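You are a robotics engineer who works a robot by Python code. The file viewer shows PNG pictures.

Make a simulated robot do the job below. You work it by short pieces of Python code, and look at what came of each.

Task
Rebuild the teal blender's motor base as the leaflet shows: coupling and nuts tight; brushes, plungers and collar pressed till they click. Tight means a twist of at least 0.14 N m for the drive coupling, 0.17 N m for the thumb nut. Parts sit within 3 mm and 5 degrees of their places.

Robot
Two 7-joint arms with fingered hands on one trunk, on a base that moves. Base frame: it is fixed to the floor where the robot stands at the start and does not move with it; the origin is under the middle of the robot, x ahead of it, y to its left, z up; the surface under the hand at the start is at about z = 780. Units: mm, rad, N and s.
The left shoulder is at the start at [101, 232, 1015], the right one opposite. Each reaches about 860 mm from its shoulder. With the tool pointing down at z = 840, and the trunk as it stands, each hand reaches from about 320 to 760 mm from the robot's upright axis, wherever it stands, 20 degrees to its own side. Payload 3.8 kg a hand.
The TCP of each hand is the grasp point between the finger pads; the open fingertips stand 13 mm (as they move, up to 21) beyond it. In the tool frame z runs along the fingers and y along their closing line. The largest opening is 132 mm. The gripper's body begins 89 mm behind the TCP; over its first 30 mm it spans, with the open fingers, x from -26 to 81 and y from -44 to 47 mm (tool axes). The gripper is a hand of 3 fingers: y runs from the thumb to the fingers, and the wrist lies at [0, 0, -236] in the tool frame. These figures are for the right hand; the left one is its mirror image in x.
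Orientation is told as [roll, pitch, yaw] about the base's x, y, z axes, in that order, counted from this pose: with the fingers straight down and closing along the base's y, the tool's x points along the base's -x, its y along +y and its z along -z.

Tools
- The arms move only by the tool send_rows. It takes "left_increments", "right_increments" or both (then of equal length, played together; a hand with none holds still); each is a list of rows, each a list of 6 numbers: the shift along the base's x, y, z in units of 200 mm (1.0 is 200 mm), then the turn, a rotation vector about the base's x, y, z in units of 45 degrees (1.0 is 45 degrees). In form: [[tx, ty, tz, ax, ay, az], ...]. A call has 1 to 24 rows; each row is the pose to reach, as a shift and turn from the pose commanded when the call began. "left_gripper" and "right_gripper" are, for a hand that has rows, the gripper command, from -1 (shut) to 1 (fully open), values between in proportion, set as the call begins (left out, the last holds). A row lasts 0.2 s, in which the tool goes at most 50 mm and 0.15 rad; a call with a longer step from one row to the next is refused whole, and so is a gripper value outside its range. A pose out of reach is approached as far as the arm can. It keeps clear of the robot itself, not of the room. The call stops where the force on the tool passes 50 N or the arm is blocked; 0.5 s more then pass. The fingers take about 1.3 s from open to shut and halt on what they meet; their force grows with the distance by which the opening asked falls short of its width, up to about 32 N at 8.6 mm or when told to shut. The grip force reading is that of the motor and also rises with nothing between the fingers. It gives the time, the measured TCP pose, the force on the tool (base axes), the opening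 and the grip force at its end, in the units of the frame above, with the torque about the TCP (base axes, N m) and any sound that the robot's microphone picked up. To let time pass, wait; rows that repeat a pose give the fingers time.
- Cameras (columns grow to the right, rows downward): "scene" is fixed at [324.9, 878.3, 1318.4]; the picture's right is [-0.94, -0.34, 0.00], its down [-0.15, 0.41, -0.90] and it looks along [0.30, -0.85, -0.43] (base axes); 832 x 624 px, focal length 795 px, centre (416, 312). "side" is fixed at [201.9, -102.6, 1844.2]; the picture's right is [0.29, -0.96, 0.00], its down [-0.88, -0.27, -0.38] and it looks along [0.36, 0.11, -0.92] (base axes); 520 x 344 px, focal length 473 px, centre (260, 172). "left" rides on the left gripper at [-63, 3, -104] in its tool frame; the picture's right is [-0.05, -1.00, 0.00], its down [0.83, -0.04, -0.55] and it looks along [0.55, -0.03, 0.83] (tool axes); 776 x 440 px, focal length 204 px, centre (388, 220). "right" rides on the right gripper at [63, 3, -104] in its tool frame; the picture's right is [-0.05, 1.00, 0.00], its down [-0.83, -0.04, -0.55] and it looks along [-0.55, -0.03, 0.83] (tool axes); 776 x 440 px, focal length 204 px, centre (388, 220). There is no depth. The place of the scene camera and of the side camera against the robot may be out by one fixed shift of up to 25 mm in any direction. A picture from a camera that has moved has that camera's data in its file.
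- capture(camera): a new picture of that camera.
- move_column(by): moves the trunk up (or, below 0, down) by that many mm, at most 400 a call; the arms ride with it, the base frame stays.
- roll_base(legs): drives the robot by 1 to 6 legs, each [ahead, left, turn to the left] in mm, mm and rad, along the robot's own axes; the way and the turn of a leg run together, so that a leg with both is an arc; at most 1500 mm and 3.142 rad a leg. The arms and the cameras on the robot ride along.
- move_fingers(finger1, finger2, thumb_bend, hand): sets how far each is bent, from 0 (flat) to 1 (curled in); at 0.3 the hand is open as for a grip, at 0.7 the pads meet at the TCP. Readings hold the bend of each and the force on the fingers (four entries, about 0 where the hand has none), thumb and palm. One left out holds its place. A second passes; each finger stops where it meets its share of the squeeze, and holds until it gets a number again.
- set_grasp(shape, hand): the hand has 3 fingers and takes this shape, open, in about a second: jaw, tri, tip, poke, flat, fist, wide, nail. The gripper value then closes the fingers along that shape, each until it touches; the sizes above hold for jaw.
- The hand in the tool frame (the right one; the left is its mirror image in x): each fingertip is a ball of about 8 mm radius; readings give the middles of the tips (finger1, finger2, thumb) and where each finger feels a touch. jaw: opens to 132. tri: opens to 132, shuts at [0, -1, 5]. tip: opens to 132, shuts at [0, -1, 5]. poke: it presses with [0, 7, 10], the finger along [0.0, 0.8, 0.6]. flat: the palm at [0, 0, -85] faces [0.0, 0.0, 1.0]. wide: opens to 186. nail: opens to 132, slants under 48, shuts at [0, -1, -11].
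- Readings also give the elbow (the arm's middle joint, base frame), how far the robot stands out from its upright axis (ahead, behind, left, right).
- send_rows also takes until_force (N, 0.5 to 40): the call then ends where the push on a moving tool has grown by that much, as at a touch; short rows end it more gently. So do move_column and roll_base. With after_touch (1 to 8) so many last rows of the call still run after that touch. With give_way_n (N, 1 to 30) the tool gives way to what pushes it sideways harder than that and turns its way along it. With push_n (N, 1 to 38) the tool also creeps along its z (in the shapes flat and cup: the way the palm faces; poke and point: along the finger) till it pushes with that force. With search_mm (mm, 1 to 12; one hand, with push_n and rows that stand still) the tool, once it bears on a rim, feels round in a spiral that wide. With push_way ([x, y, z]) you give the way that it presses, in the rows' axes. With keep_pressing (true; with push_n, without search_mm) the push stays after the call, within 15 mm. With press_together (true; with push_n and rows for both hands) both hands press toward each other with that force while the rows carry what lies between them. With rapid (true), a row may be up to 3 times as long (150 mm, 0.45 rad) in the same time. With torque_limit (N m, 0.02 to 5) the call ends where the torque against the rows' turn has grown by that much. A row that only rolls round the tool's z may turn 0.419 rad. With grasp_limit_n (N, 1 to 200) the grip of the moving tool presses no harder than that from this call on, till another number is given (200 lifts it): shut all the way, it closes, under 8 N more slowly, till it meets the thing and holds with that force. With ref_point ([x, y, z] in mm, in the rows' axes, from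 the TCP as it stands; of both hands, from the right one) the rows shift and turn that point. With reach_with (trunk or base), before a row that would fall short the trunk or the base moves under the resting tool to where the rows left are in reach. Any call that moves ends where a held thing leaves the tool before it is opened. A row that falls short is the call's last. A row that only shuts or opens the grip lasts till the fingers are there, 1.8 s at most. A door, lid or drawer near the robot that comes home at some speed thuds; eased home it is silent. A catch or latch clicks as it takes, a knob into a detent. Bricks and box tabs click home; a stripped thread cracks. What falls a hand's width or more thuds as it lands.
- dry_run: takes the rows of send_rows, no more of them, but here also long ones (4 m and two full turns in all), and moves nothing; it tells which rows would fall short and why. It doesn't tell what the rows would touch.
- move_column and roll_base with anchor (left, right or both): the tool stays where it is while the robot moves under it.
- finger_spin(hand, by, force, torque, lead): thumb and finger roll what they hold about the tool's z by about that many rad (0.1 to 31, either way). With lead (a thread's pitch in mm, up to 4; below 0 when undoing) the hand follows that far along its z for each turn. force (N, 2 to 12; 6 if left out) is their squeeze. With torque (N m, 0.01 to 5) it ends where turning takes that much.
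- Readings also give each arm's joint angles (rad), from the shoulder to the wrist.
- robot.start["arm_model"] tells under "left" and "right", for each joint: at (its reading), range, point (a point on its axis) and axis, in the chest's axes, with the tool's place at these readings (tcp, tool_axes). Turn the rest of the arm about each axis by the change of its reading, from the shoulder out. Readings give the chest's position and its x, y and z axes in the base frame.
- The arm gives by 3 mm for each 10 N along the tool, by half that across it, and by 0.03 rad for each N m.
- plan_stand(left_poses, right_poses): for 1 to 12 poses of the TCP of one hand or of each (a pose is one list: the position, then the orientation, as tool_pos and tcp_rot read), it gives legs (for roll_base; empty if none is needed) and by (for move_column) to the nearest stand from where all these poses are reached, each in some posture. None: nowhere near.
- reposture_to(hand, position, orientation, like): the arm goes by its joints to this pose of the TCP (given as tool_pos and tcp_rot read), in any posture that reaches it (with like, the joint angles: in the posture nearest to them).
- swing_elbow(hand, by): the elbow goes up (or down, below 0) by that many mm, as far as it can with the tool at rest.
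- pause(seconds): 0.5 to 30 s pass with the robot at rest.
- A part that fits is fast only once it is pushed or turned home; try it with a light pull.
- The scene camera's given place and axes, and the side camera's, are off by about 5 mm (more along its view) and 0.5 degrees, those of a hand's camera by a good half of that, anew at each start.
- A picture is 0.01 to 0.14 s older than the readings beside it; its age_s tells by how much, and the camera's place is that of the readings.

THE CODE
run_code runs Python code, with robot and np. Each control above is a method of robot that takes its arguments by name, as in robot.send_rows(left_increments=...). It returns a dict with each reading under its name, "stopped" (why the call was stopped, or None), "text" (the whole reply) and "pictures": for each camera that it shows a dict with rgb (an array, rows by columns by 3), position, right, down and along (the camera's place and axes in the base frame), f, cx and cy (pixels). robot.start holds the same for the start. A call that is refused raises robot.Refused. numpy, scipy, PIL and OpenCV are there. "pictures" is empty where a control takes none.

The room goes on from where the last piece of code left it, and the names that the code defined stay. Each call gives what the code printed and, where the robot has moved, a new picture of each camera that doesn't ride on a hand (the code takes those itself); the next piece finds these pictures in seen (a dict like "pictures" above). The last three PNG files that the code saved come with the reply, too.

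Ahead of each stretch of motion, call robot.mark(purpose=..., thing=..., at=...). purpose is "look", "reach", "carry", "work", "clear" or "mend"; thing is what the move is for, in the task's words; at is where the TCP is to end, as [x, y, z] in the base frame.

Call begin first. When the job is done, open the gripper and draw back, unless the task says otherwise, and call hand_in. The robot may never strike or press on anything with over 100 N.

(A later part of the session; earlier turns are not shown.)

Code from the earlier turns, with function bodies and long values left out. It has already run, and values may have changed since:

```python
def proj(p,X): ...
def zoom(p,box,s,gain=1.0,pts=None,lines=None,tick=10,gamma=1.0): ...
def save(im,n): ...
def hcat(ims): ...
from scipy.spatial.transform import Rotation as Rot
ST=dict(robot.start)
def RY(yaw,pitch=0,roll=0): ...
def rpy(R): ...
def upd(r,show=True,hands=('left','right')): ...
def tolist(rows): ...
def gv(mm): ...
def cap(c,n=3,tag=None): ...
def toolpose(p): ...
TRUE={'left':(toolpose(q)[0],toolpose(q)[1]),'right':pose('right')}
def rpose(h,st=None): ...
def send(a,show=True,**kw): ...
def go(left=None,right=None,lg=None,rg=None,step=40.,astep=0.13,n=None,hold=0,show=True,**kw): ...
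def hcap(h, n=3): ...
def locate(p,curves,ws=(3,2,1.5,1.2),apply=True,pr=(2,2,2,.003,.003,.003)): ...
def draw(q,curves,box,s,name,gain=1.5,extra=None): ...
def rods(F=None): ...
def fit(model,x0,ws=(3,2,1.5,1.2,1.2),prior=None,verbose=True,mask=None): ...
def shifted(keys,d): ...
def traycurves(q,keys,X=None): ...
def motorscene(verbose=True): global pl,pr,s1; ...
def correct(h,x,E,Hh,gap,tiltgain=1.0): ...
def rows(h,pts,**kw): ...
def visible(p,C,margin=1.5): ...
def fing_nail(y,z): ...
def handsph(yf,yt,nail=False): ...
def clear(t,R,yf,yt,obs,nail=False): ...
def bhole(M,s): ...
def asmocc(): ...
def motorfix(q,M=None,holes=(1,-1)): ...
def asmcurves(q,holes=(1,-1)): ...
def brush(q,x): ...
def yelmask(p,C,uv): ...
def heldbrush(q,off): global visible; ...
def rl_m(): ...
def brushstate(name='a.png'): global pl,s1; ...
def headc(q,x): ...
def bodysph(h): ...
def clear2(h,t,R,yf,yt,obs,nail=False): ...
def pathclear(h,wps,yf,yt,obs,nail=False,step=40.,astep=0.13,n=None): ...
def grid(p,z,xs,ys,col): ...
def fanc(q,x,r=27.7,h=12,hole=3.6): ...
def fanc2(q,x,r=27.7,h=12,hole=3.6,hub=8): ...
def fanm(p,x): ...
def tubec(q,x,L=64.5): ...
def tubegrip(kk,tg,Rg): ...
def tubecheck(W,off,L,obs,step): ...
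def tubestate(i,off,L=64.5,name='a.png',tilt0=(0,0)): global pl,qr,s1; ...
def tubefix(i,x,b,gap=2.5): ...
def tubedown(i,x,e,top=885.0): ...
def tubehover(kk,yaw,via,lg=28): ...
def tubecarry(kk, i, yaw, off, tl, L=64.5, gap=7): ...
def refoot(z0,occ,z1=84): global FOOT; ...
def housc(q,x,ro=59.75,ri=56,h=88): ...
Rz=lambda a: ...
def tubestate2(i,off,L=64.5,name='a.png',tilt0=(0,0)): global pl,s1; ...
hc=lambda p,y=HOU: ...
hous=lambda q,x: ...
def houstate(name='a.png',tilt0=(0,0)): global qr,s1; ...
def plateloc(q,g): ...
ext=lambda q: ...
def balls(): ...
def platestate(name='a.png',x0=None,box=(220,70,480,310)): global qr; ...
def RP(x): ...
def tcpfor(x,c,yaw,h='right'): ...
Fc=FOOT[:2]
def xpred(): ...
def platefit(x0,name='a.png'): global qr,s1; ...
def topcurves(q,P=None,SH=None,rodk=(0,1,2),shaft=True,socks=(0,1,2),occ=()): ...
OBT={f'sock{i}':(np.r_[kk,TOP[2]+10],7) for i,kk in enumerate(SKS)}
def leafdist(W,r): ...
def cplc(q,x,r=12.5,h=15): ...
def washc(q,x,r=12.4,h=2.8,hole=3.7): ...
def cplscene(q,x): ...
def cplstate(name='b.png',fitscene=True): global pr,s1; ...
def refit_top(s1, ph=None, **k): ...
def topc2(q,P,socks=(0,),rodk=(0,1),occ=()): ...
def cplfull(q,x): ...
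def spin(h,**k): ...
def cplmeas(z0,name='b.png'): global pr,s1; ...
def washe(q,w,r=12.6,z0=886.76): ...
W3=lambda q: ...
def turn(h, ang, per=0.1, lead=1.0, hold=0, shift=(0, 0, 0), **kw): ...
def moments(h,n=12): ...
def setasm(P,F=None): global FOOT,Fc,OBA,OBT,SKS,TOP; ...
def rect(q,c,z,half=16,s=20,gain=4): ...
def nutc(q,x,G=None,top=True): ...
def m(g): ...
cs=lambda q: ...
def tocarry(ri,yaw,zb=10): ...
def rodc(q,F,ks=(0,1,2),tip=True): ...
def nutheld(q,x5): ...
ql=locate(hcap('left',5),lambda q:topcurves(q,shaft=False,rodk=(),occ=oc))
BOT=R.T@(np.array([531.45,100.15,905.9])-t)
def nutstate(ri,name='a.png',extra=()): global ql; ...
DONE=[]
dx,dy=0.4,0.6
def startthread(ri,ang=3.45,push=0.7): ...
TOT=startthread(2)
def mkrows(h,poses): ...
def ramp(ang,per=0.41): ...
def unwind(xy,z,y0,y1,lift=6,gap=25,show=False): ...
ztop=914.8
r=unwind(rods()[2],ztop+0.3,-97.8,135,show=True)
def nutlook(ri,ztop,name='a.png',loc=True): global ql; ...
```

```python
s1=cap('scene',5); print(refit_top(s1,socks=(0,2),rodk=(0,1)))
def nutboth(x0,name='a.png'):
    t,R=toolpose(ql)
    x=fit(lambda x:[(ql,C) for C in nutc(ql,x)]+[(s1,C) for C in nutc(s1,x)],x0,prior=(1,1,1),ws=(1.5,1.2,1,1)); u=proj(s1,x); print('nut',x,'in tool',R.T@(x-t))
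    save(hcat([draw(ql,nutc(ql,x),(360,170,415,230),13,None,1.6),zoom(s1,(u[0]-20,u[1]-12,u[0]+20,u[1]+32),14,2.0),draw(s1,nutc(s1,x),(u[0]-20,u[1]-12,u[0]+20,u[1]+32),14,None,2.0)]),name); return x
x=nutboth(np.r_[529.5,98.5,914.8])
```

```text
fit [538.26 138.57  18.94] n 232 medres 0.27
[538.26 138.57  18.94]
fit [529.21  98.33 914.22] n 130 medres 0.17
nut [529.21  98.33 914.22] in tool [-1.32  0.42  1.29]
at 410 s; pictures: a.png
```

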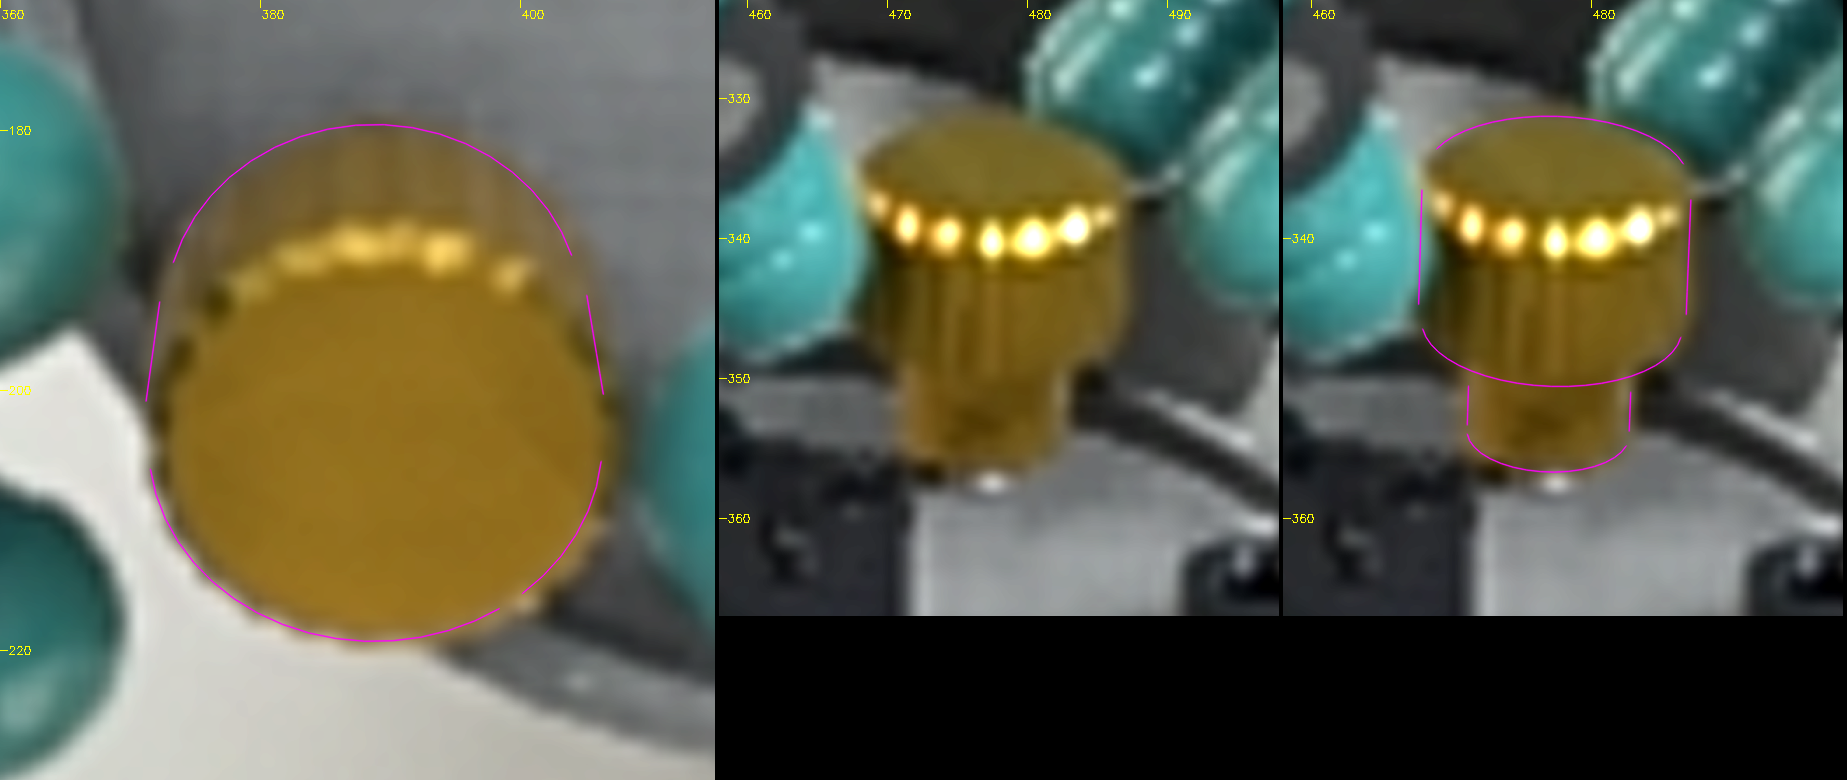

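```python
def stroke(y0,y1,shift=(0,0,0),lim=9,tl=0.07,show=False,per=0.41):
    t,R=TRUE['left']; t=t+np.array(shift); P=[(t,R)]*(1 if not np.any(shift) else 3)
    for a in ramp(np.radians(y1-y0),per): P.append((t+[0,0,a/(2*np.pi)],RY(y0+np.degrees(a))))
    r=robot.send_rows(left_increments=mkrows('left',P),left_gripper=gv(5),grasp_limit_n=lim,torque_limit=tl); upd(r,show,['left'])
    if r['stopped']:
        y=np.degrees(r['left_tcp_rot'][2]); done=(y0-y)%360
        if done>y0-y1+10: done-=360
        TRUE['left']=(t+[0,0,-done/360],RY(y0-done))
    else: done=y0-y1; TRUE['left']=P[-1]
    print('stroke %.0f deg'%done,r['stopped'],'F',r['left_wrist_force'],'M',r['left_moment'],'tips',r['left_fingertips'],'ff',r['left_finger forces'],'pos',r['left_tool_pos'],'j',r['left_joint angles'])
    return done,r
try:
    done,r=stroke(135,-135,shift=(-0.6,0.4,-1.0)); TOT=np.degrees(TOT)+done
    x,o=nutlook(2,913.5,loc=False)
except robot.Refused as e: print('refused',e)
```

```text
stroke 270 deg None F [-2.8, 1.6, -0.5] M [-0.04, -0.02, 0.02] tips [[-11.4, 13.0, 5.3], [11.5, 13.1, 4.3], [-0.1, -17.4, 4.9]] ff [3.9, 4.4, 0.0, 0.0, 10.1, 0.0] pos [529.6, 97.2, 914.0] j [2.135, 1.03, -1.049, 1.906, -1.306, 1.817, -2.52]
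nut top [529.37  98.39 913.62] in tool [-0.49  0.18 -0.26]
at 414 s; pictures: scene, side, a.png
```

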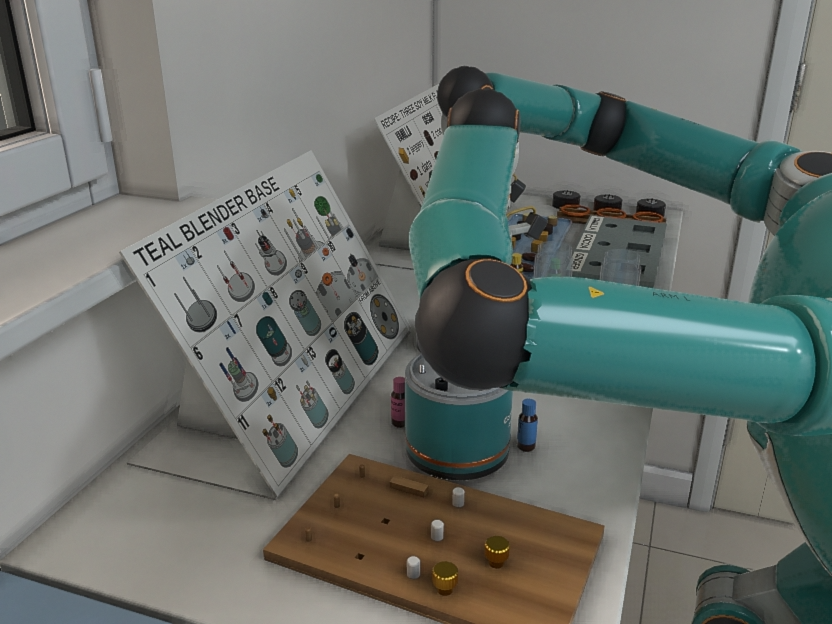

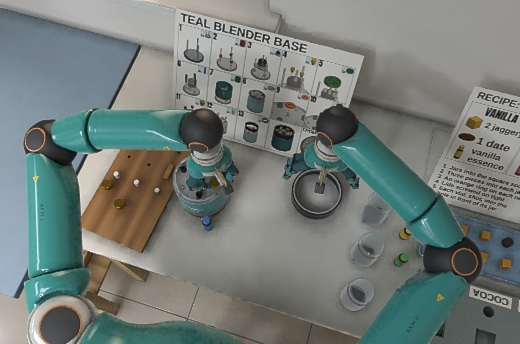

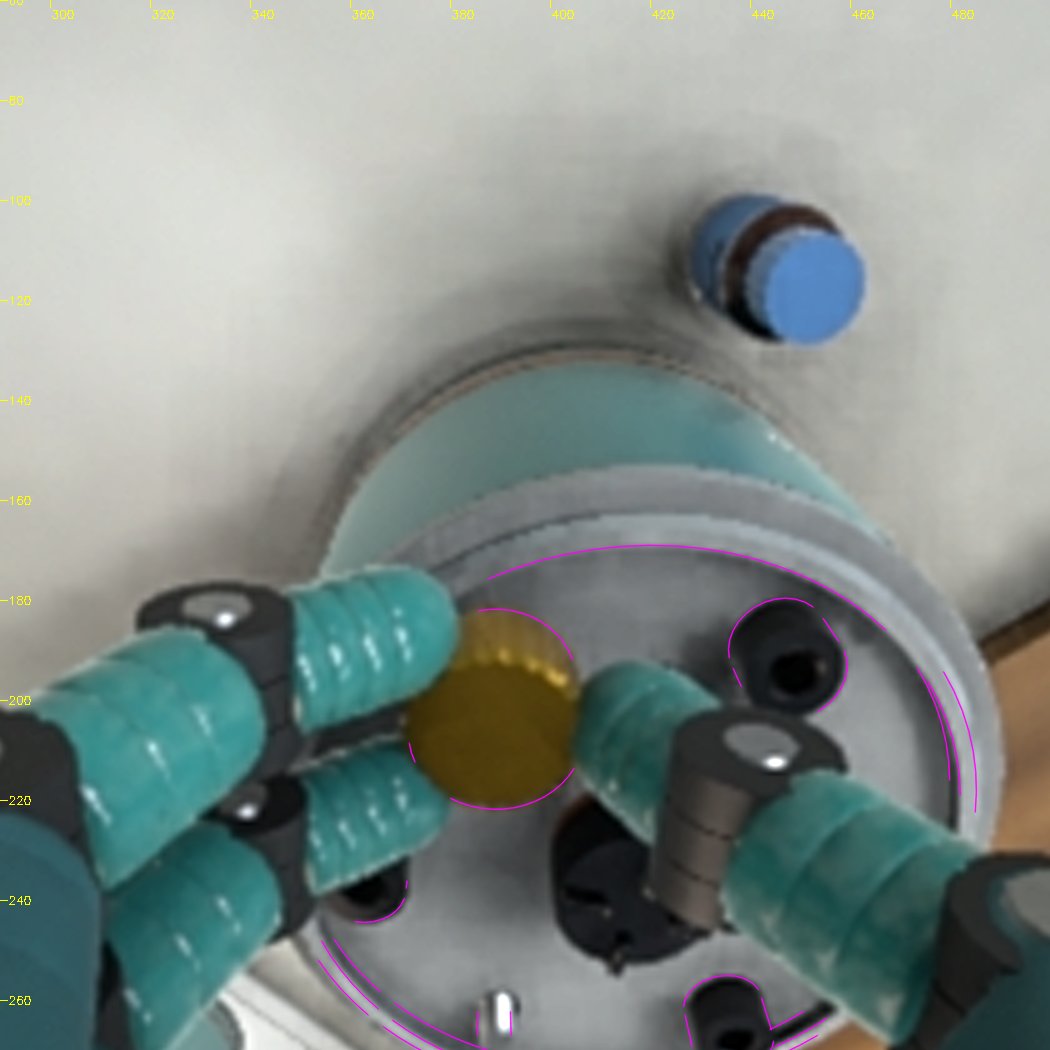

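```python
ECC=np.array([0,1.0,0])
def unwind(xy,z,y0,y1,lift=6,gap=25,show=False,ecc=None):
    ecc=ECC if ecc is None else ecc
    t,R=TRUE['left']; zl=max(t[2],z)+lift; P=[(t,R)]
    P.append((np.r_[xy,zl],RY(y0)))
    for a in ramp(np.radians(y1-y0)): P.append((np.r_[xy,zl],RY(y0+np.degrees(a))))
    P.append((np.r_[xy,z]-RY(y1)@ecc,RY(y1)))
    r=robot.send_rows(left_increments=mkrows('left',P),left_gripper=gv(gap)); upd(r,show,['left'])
    if r['stopped']: print('STOPPED',r['text']); TRUE['left']=rpose('left')
    else: TRUE['left']=P[-1]
    return r
def stroke(y0,y1,lim=8,tl=0.07,show=False,per=0.41,ecc=None):
    ecc=ECC if ecc is None else ecc
    t,R=TRUE['left']; c=t+R@ecc; P=[(t,R)]
    for a in ramp(np.radians(y1-y0),per):
        Q=RY(y0+np.degrees(a)); P.append((c+[0,0,a/(2*np.pi)]-Q@ecc,Q))
    r=robot.send_rows(left_increments=mkrows('left',P),left_gripper=gv(5),grasp_limit_n=lim,torque_limit=tl); upd(r,show,['left'])
    if r['stopped']:
        y=np.degrees(r['left_tcp_rot'][2]); done=(y0-y)%360
        if done>y0-y1+10: done-=360
        TRUE['left']=(c+[0,0,-done/360]-RY(y0-done)@ecc,RY(y0-done))
    else: done=y0-y1; TRUE['left']=P[-1]
    print('stroke %.0f deg'%done,r['stopped'],'F',r['left_wrist_force'],'M',r['left_moment'],'tips',r['left_fingertips'],'ff',r['left_finger forces'],'pos',r['left_tool_pos'],'j',r['left_joint angles'])
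    return done,r
AX=TRUE['left'][0][:2].copy(); Z0=914.2+198/360
for k in range(4):
    ztop=Z0-TOT/360
    r=unwind(AX,ztop+0.6,-135,135)
    if r['stopped']: break
    x,o=nutlook(2,ztop,name=None); s1=cap('scene',4); x=nutboth(np.r_[529.4,98.4,ztop],None) if False else fit(lambda x:[(ql,C) for C in nutc(ql,x)]+[(s1,C) for C in nutc(s1,x)],np.r_[529.4,98.4,ztop],prior=(1,1,1),ws=(1.5,1.2,1,1))
    t,R=toolpose(ql); o=R.T@(x-t); print('expected top %.1f'%ztop,'in tool',o)
    if abs(x[2]-ztop)>1.3 or np.linalg.norm(o[:2]-ECC[:2])>2: print('check'); break
    try: done,r=stroke(135,-135)
    except robot.Refused as e: print('refused',e); break
    TOT+=done
    if r['stopped']: break
print('total',TOT); x,o=nutlook(2,Z0-TOT/360,loc=False)
```

```text
locate shift [ 0.24 -1.43  0.84] [ 0.12 -0.11  0.02] -> tool [530.75  98.38 914.9 ] [ -0.16  -0.01 135.02]
nut top [528.78  99.13 915.41] in tool [-1.92  0.86 -0.51]
fit [529.54  98.23 913.24] n 128 medres 0.23
expected top 913.5 in tool [-0.75  0.96  1.66]
stroke 270 deg None F [0.3, 1.7, 1.0] M [-0.01, 0.04, 0.0] tips [[-12.3, 15.1, 4.6], [12.0, 13.1, 4.8], [0.1, -17.3, 4.3]] ff [3.2, 5.5, 0.1, 0.1, 8.3, 0.1] pos [529.4, 98.4, 914.0] j [2.15, 1.045, -1.098, 1.918, -1.302, 1.775, -2.519]
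   locate shift [ 0.48 -0.77  1.48] [ 0.39 -0.02 -0.12] -> tool [530.72  99.41 914.53] [ -0.29  -0.26 134.88]
nut top [528.62  99.44 915.26] in tool [-1.5   1.46 -0.73]
fit [529.58  98.29 912.61] n 124 medres 0.21
expected top 912.7 in tool [0.   1.61 1.91]
stroke 270 deg None F [-1.0, 0.8, 0.5] M [0.0, 0.02, 0.0] tips [[-12.3, 14.2, 4.4], [12.1, 13.1, 4.9], [0.1, -15.6, 4.2]] ff [4.3, 4.5, 0.1, 0.2, 9.3, 0.0] pos [528.9, 99.6, 913.7] j [2.18, 1.054, -1.117, 1.913, -1.281, 1.768, -2.529]
   locate shift [ 0.3  -1.2   0.64] [0.31 0.05 0.04] -> tool [530.53  98.98 912.94] [ -0.18  -0.25 135.04]
nut top [528.8   99.14 913.89] in tool [-1.34  1.1  -0.95]
fit [529.53  98.37 911.9 ] n 130 medres 0.19
expected top 912.0 in tool [-0.27  1.14  1.03]
stroke 270 deg None F [-0.7, 2.4, -0.2] M [0.0, -0.03, 0.02] tips [[-11.8, 15.3, 5.6], [12.6, 14.1, 4.7], [0.3, -15.6, 4.1]] ff [2.8, 5.2, 0.1, 0.0, 8.7, 0.0] pos [529.8, 98.5, 912.7] j [2.168, 1.051, -1.121, 1.915, -1.292, 1.763, -2.531]
   locate shift [ 0.54 -1.12 -0.01] [ 0.18 -0.03 -0.06] -> tool [530.85  98.74 911.7 ] [ -0.15  -0.1  134.94]
nut top [528.77  99.04 913.14] in tool [-1.68  1.25 -1.44]
fit [529.62  98.08 911.03] n 132 medres 0.17
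expected top 911.2 in tool [-0.41  1.34  0.66]
stroke 265 deg stopped in row 14 (left hand): the torque grew by the amount asked; the commanded pose is now the measured one F [-1.1, 0.8, -0.1] M [0.02, 0.0, 0.04] tips [[-11.8, 15.2, 4.6], [11.9, 14.0, 5.2], [0.1, -16.2, 3.2]] ff [3.9, 5.3, 0.1, 0.0, 8.0, 0.0] pos [528.7, 98.3, 912.1] j [2.175, 1.054, -1.134, 1.918, -1.286, 1.752, -2.442]
total 1542.6745630353178
nut top [529.72  98.46 910.96] in tool [-0.23  1.36  0.11]
at 446 s; pictures: scene, side, a.png
```

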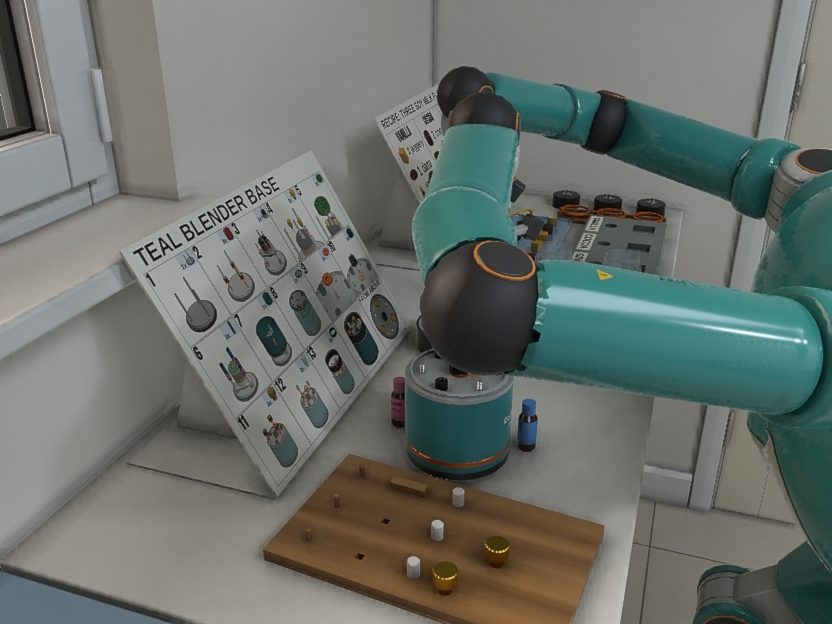

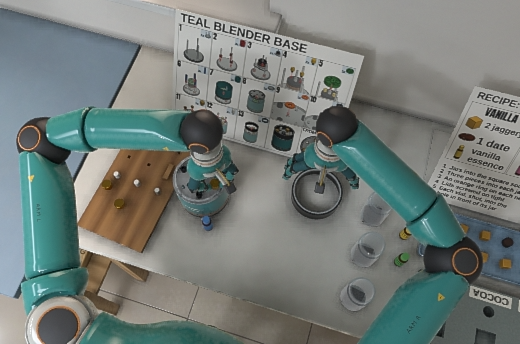

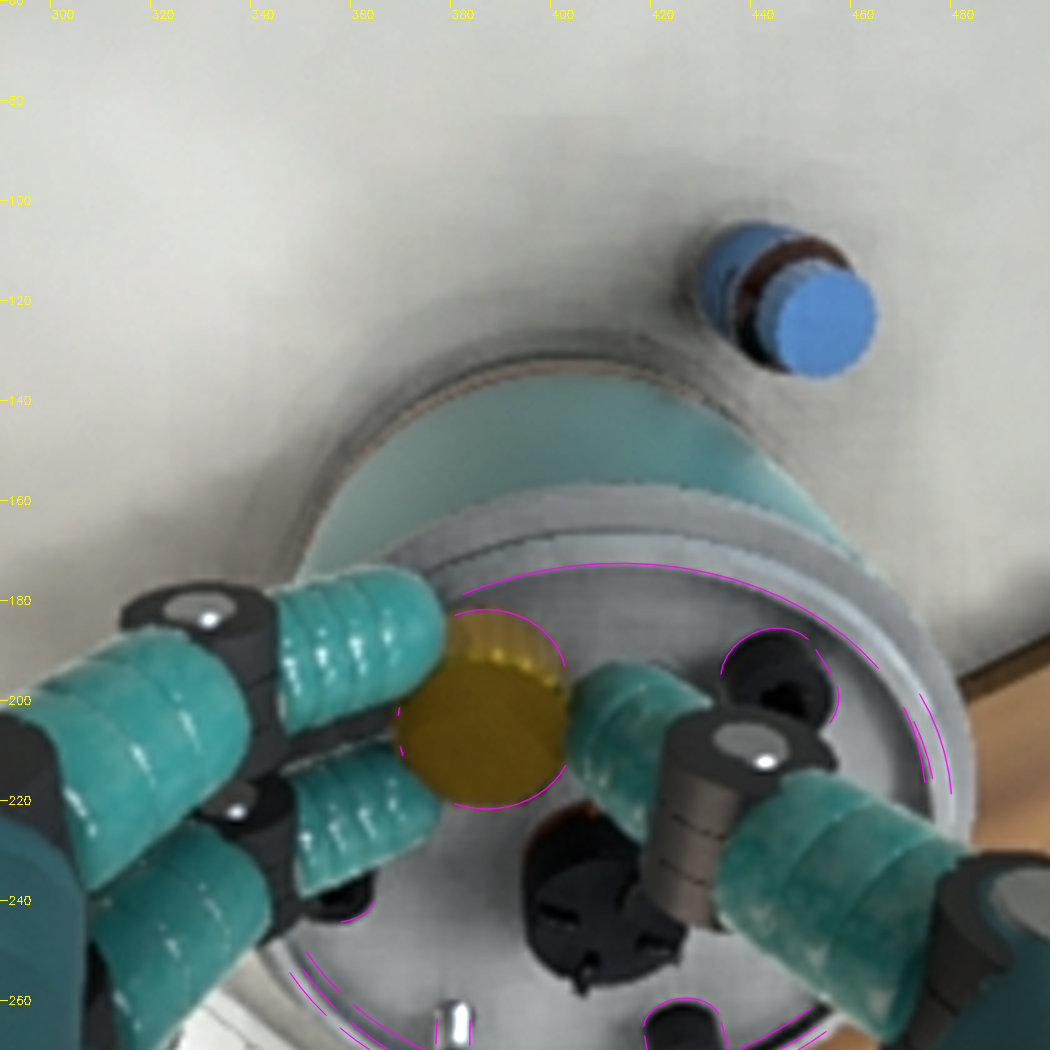

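```python
y=np.degrees(rpy(TRUE['left'][1]))[2]
r=unwind(AX,909.3,y,-72,lift=0,gap=24,ecc=np.array([0,1.6,0]),show=True)
x,o=nutlook(2,910.5,loc=False)
r=send({'left_increments':[[0]*6]*2,'left_gripper':-1},grasp_limit_n=30); print(r['left_fingertips'])
qa=hcap('left',3); save(zoom(qa,(330,160,450,270),9,1.6),'b.png')
```

```text
t 448.1 stopped: None
   left joints allow a turn about the tool's z of [1.571, -4.538]
   left [528.6, 97.7, 910.2] [ -0.57  -0.23 -72.08] F [0.3, -0.3, -0.1] M [-0.03, -0.01, 0.0] gap 22.9 gf 0.1 ff [0.1, 0.0, 0.1, 0.0, 0.0, 0.0]
nut top [529.96  97.67 911.61] in tool [-1.25  1.59 -2.3 ]
t 449.4 stopped: None
   left_mean force [-0.89, -0.36, 0.2]
   left_touch [[-6.4, 11.2, 4.8], [7.9, 10.3, 5.4], [0.9, -9.0, 3.4]]
   right_mean force [-0.08, -0.1, 0.31]
   left joints allow a turn about the tool's z of [1.571, -4.538]
   left [527.4, 96.3, 908.6] [ -0.57  -0.11 -72.08] F [-1.7, -2.1, 0.0] M [0.02, -0.06, 0.0] gap 14.6 gf 29.6 ff [11.4, 14.4, 0.1, 0.0, 27.6, 0.0]
   est left [528.06  98.37 909.3 ] [  0.   0. -72.]
[[-11.9, 13.7, 4.2], [12.4, 13.7, 5.5], [-0.2, -14.1, 3.2]]
at 449 s; pictures: scene, side, a.png, b.png
```

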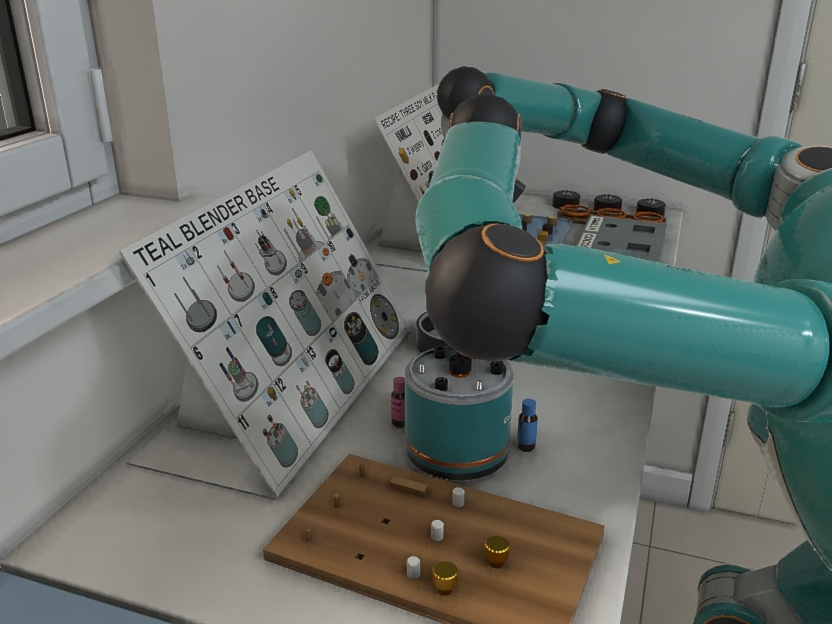

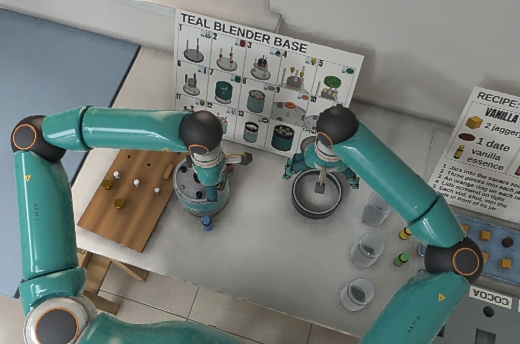

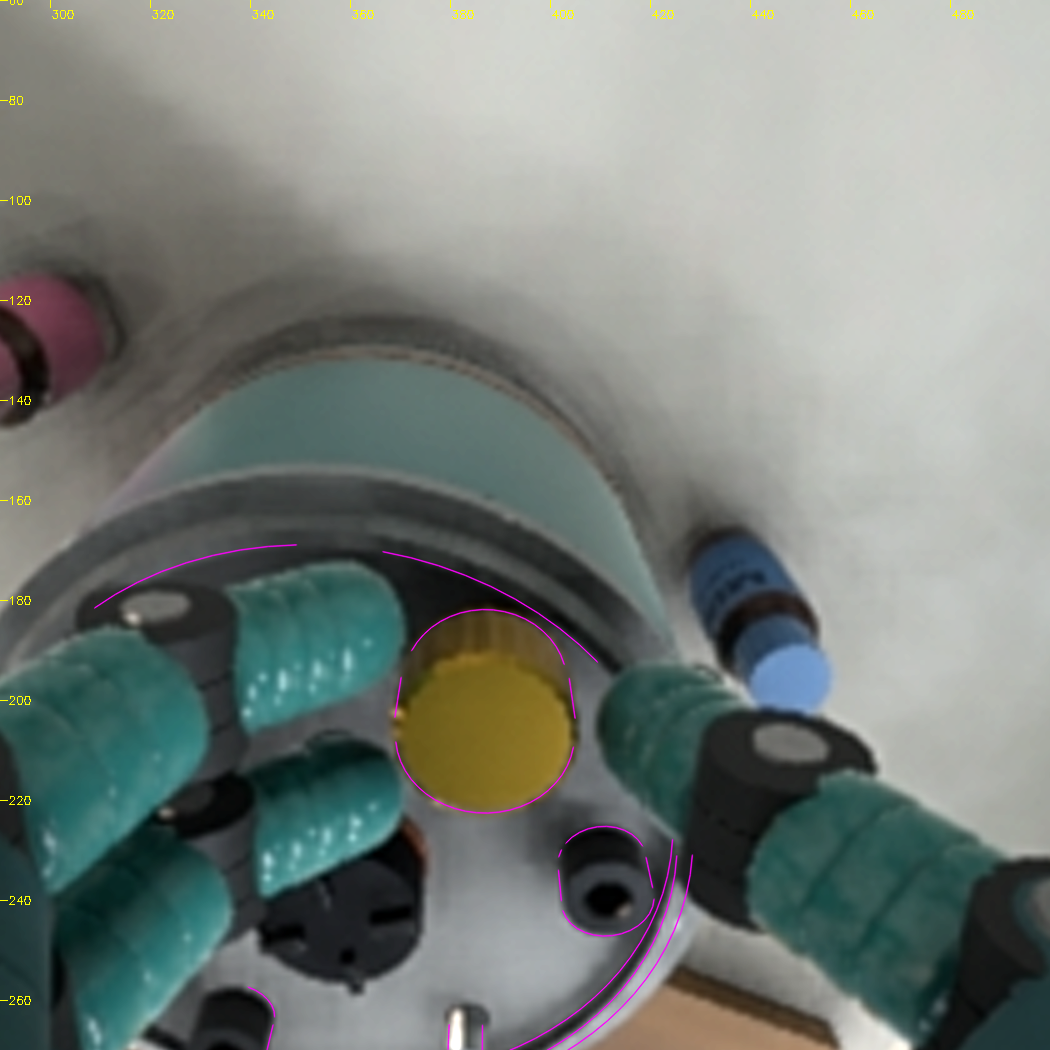

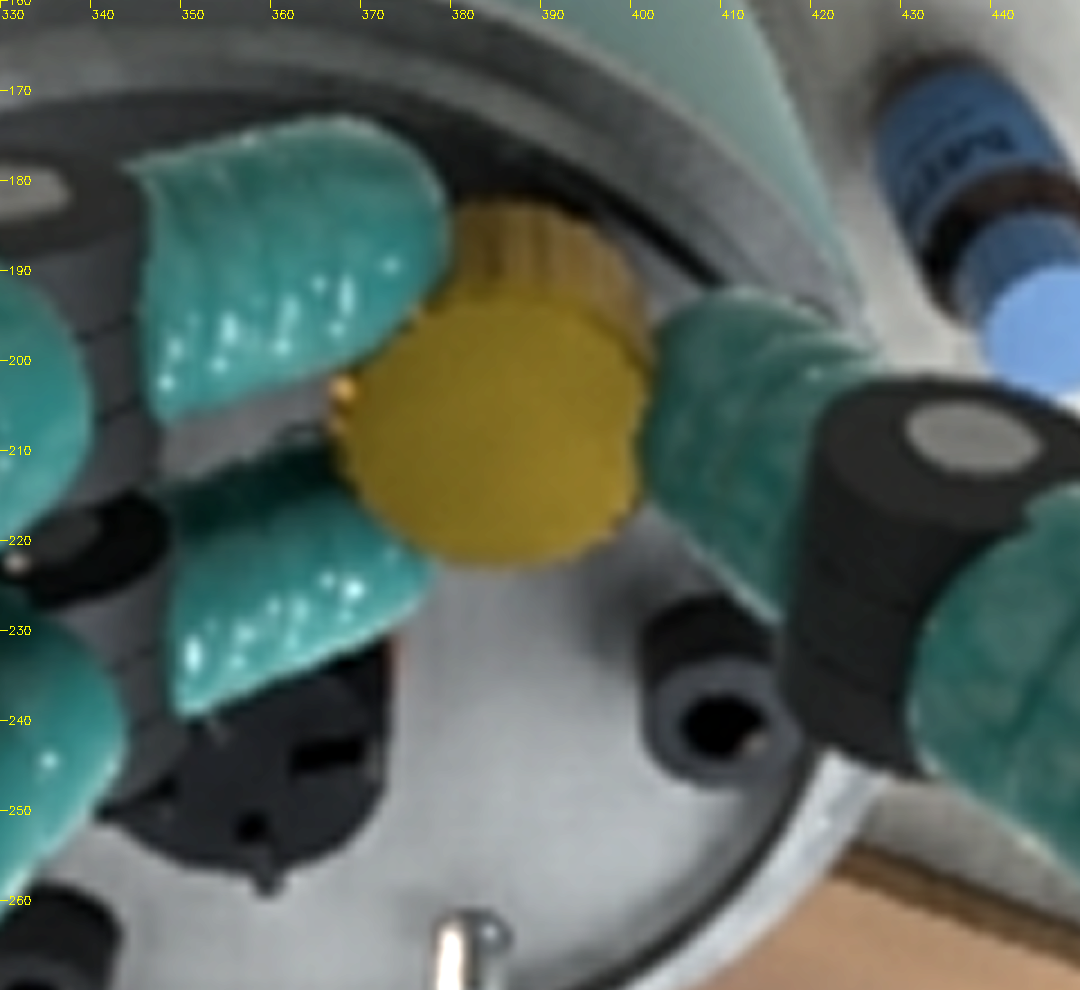

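```python
def tighten(ang=0.6,per=0.05,tl=0.24,push=1.5,off=(0,2.4,0)):
    t,R=TRUE['left']; ref=R@np.array(off); ref[2]=0; n=int(round(ang/per))
    rws=[[0,0,-push*min(1,(i+1)/2)/200,0,0,-per*(i+1)/(np.pi/4)] for i in range(n)]
    y0=ST['left_tcp_rot'][2]
    r=robot.send_rows(left_increments=tolist(rws),ref_point=[float(v) for v in ref],torque_limit=tl); upd(r,True,['left'])
    done=(y0-r['left_tcp_rot'][2]+np.pi)%(2*np.pi)-np.pi
    Q=Rot.from_rotvec([0,0,-done]).as_matrix(); TRUE['left']=(t+ref-Q@ref+[0,0,-push],Q@R); print('   turned %.1f deg'%np.degrees(done),r['left_fingertips']); return r
r=tighten()
qb=hcap('left',3); s1=cap('scene',4); print(refit_top(s1,socks=(0,),rodk=(0,1))); save(zoom(qb,(330,160,450,270),9,1.6),'b.png')
```

```text
t 453.6 stopped: None
   left_touch [[-8.2, 10.6, 3.5], [7.2, 10.1, 3.4], [0.4, -9.4, 3.6]]
   left joints allow a turn about the tool's z of [1.047, -5.236]
   left [527.9, 99.4, 910.7] [  -0.4    -0.4  -105.88] F [-4.0, 0.0, 3.4] M [-0.01, -0.05, 0.26] gap 14.6 gf 30.0 ff [13.1, 19.4, 0.0, 0.0, 29.9, 0.0]
   turned 33.8 deg [[-11.9, 13.7, 4.2], [12.3, 13.1, 4.0], [-0.2, -14.1, 3.2]]
fit [539.37 139.16  18.4 ] n 139 medres 0.24
[539.37 139.16  18.4 ]
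at 454 s; pictures: scene, side, b.png
```

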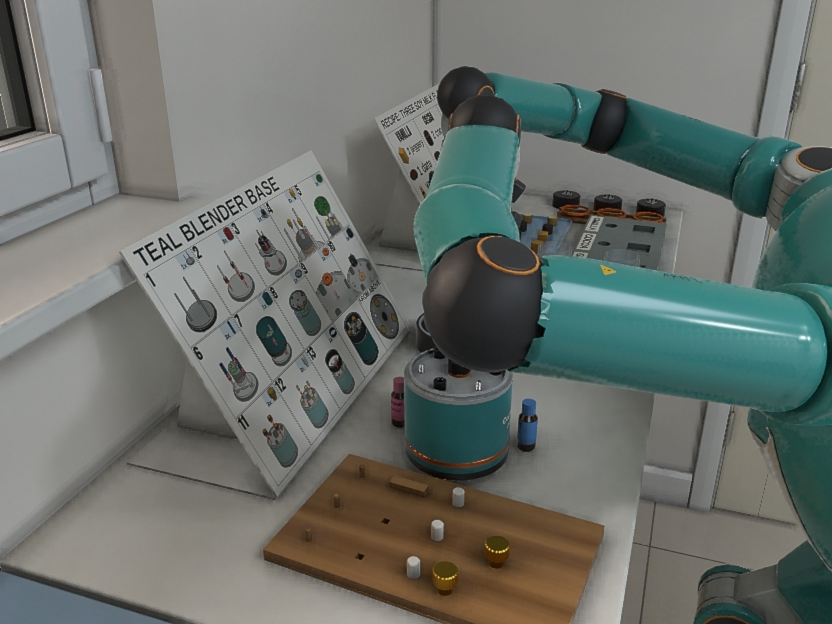

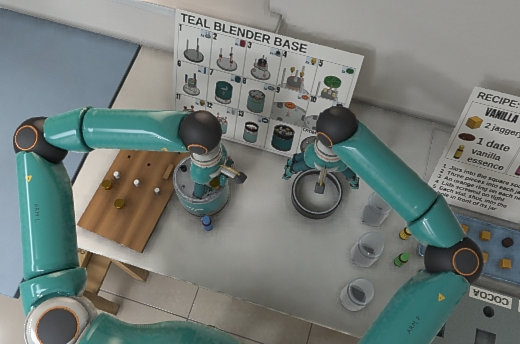

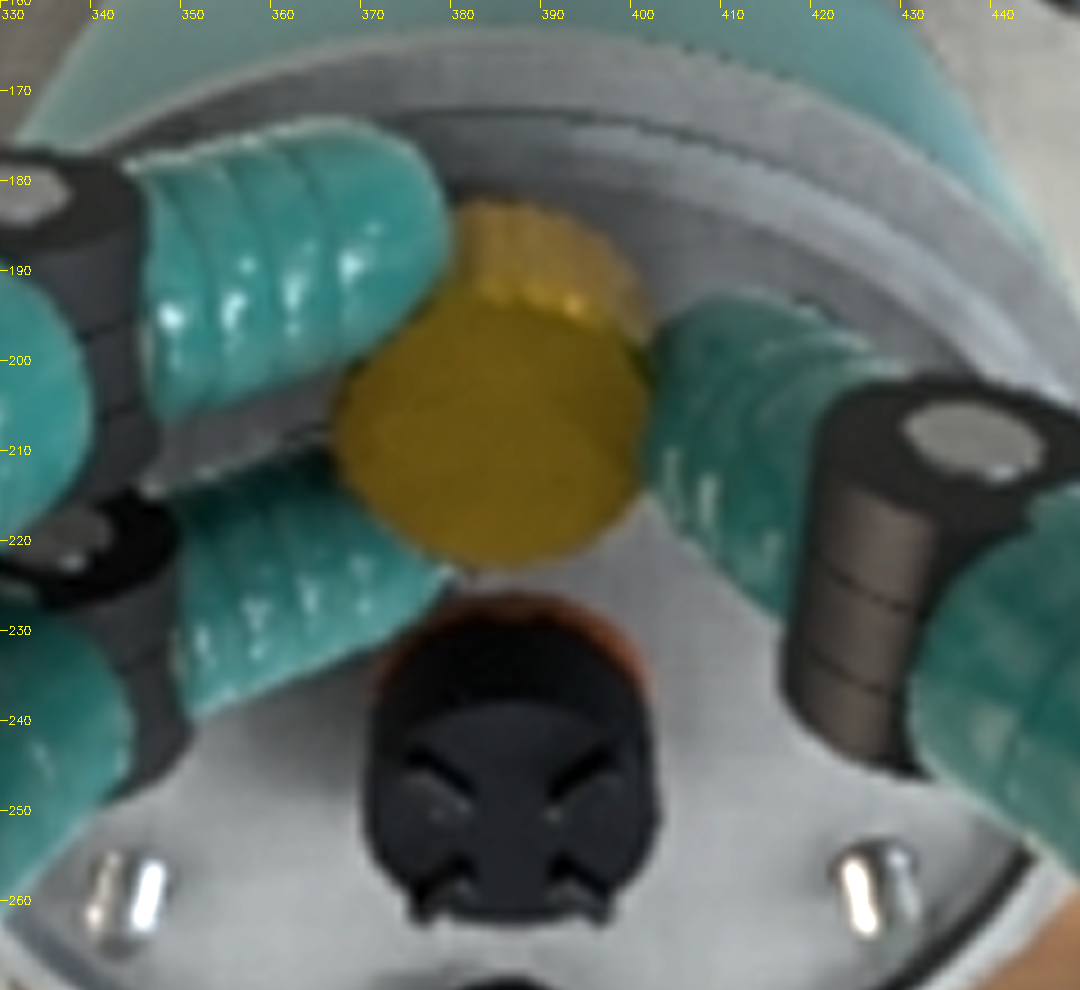

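```python
r=robot.pause(seconds=0.5); print(r['left_moment'],r['left_mean force'])
DONE=[2]
setasm([539.67,139.06,886.76,18.4],[539.67,139.06,799.15,18.0])
ob={'nut':(np.r_[rods()[2],910.8],11),**{k:v for k,v in OBT.items() if k!='rod2'}}
for yaw in range(-130,-60,10): print(yaw,clear2('left',np.r_[Fc,903.2]-RY(yaw)@[0,2.4,0],RY(yaw),22,23,ob))
robot.mark(purpose='reach',thing='drive coupling',at=[float(Fc[0]),float(Fc[1]),903.])
r=send({'left_increments':[[0]*6],'left_gripper':gv(31)},grasp_limit_n=200)
t,R=TRUE['left']; Rc=RY(-80); tc=np.r_[Fc,919.]-Rc@[0,2.4,0]
W=[(t+[0,0,14],None),(np.r_[(t[:2]+tc[:2])/2,927],RY(-92)),(tc,Rc)]
print(pathclear('left',W,23,24,{**ob,'cpl':(np.r_[Fc,906.4],12.3)},step=15))
r=go(left=W,step=15,hold=1)
oc=[(rods()[2],11.5,887,911.5),(Fc,12.5,889,903)]
ql=locate(hcap('left',4),lambda q:topcurves(q,shaft=False,rodk=(),occ=oc)); t,R=toolpose(ql)
x=fit(lambda x:[(ql,C) for C in cplc(ql,x,12.25,11.7)],np.r_[Fc,902.4],prior=(2,2,0.05)); print('in tool',R.T@(x-t))
save(draw(ql,cplc(ql,x,12.25,11.7)+topcurves(ql,shaft=False,occ=oc),(290,60,500,270),5,None,1.5),'a.png')
```

```text
[0.0, -0.01, 0.24] [-3.6, 0.41, 3.31]
-130 {'rod1': 3.7, 'nut': 5.0, 'sock2': 7.0, 'rod0': 11.9}
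-120 {'sock2': 4.0, 'rod1': 5.2, 'nut': 8.8, 'rod0': 9.0}
-110 {'sock2': 2.3, 'rod0': 6.8, 'rod1': 8.4, 'sock1': 11.1}
-100 {'sock2': 2.0, 'rod0': 5.9, 'sock1': 6.8, 'rod1': 12.5}
-90 {'sock1': 3.0, 'sock2': 3.4, 'rod0': 6.7, 'sock0': 15.3}
-80 {'sock1': 0.5, 'sock2': 5.8, 'rod0': 8.9, 'sock0': 11.5}
-70 {'sock1': -0.2, 'sock0': 8.0, 'sock2': 9.0, 'rod0': 10.8}
t 456.1 stopped: None
   left_mean force [-0.35, -0.08, 0.37]
   right_mean force [-0.21, -0.15, -0.06]
   left joints allow a turn about the tool's z of [1.047, -5.236]
   left [527.6, 99.4, 910.9] [  -0.17   -0.23 -105.54] F [0.2, -0.2, -1.0] M [-0.02, 0.01, -0.01] gap 31.7 gf 0.1 ff [0.0, 0.0, 0.0, 0.1, 0.1, 0.1]
   est left [528.04  99.77 907.8 ] [   0.     0.  -105.8]
(6, {'nut': (3.3, array([528., 102., 918.])), 'cpl': (4.3, array([536., 131., 922.])), 'sock2': (5.4, array([528., 100., 909.])), 'sock1': (7.2, array([528., 100., 909.]))})
t 457.8 stopped: None
   left joints allow a turn about the tool's z of [1.396, -4.887]
   left [536.4, 136.4, 918.8] [ -0.29  -0.4  -80.62] F [0.7, 0.4, -0.3] M [0.01, -0.02, -0.04] gap 31.7 gf 0.0 ff [0.0, 0.0, 0.0, 0.0, 0.0, 0.0]
   est left [537.17 138.3  918.97] [ -0.04  -0.06 -80.1 ]
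   locate shift [ 0.44  0.6  -0.31] [-0.74 -0.    0.21] -> tool [537.39 137.47 917.9 ] [ -0.17  -0.79 -79.89]
fit [538.5  138.77 902.41] n 58 medres 0.16
in tool [ 1.3   1.36 15.47]
at 458 s; pictures: scene, side, a.png
```

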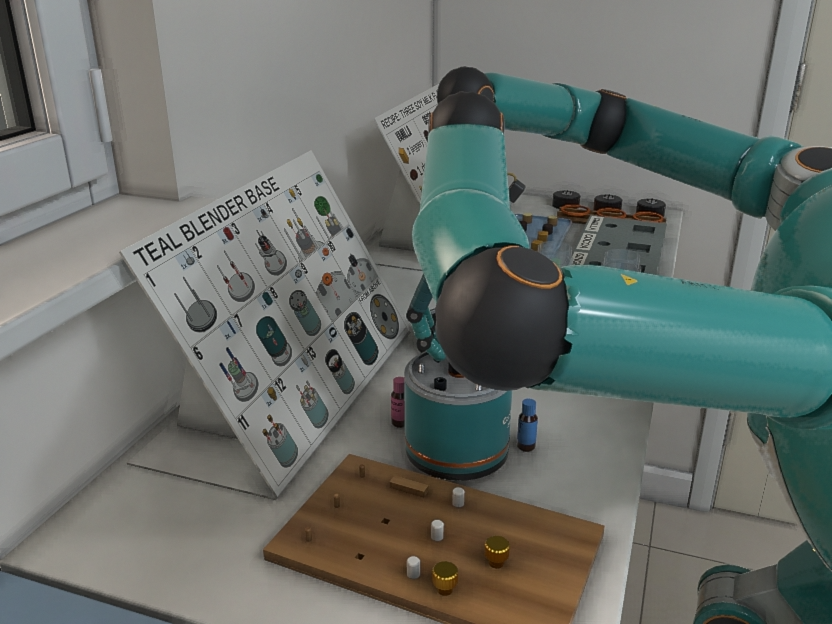

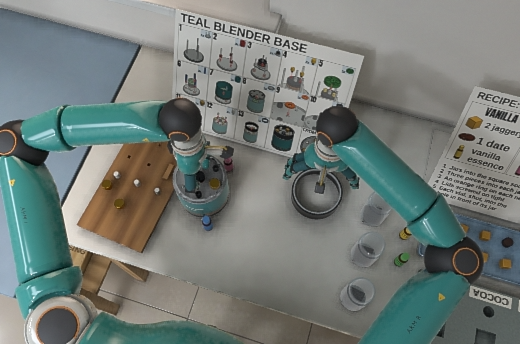

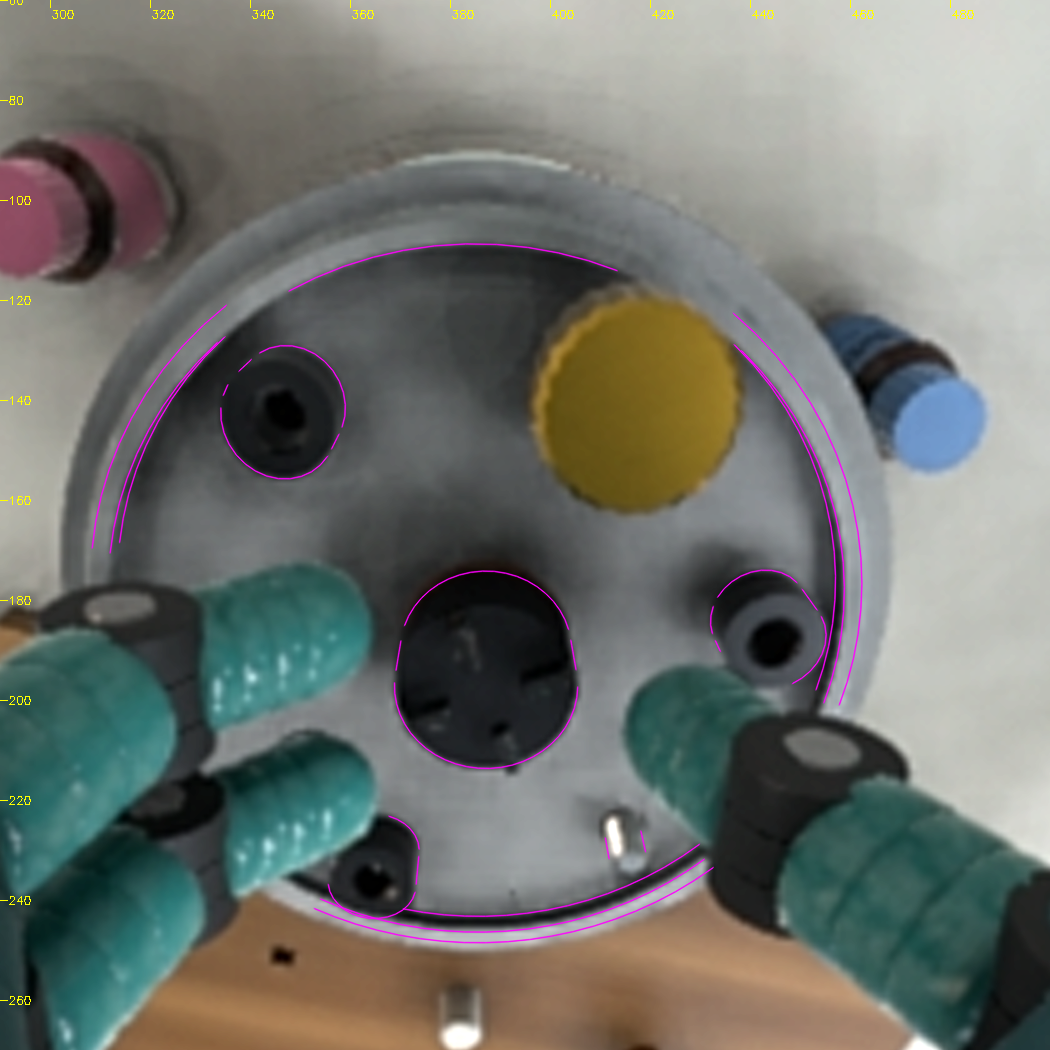

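```python
CPL=x.copy(); TRUE['left']=(TRUE['left'][0],RY(-80.1,-0.4,-0.2))
Rc=RY(-92); tc=np.r_[CPL[:2],903.4]-Rc@[0,2.4,0]
r=go(left=[(tc+[0,0,8],RY(-90)),(tc,Rc)],lg=26,step=6,hold=1)
ql=locate(hcap('left',4),lambda q:topcurves(q,shaft=False,rodk=(),occ=oc),apply=False); t,R=toolpose(ql); qc0=ql
x=fit(lambda x:[(ql,C) for C in cplc(ql,x,12.25,11.7)],CPL,prior=(2,2,0.05)); o=R.T@(x-t); print('in tool',o)
save(hcat([draw(ql,cplc(ql,x,12.25,11.7)+topcurves(ql,shaft=False,occ=oc),(300,100,480,270),5,None,1.5),rect(ql,x[:2],906.4)]),'a.png')
```

```text
t 459.1 stopped: None
   left joints allow a turn about the tool's z of [1.047, -5.061]
   left [535.7, 138.8, 903.8] [ -0.4    0.   -92.48] F [0.6, 0.6, -0.7] M [0.02, 0.0, -0.02] gap 25.0 gf 0.0 ff [0.1, 0.0, 0.0, 0.0, 0.1, 0.0]
   est left [536.07 138.85 903.43] [ -0.03   0.   -92.03]
   locate shift [1.04 0.91 0.82] [-0.23  0.28  0.25] -> tool [536.32 139.32 904.02] [ -0.3   -0.24 -91.78]
fit [538.52 138.74 902.41] n 45 medres 0.12
in tool [-0.5   2.22  1.6 ]
at 459 s; pictures: scene, side, a.png
```

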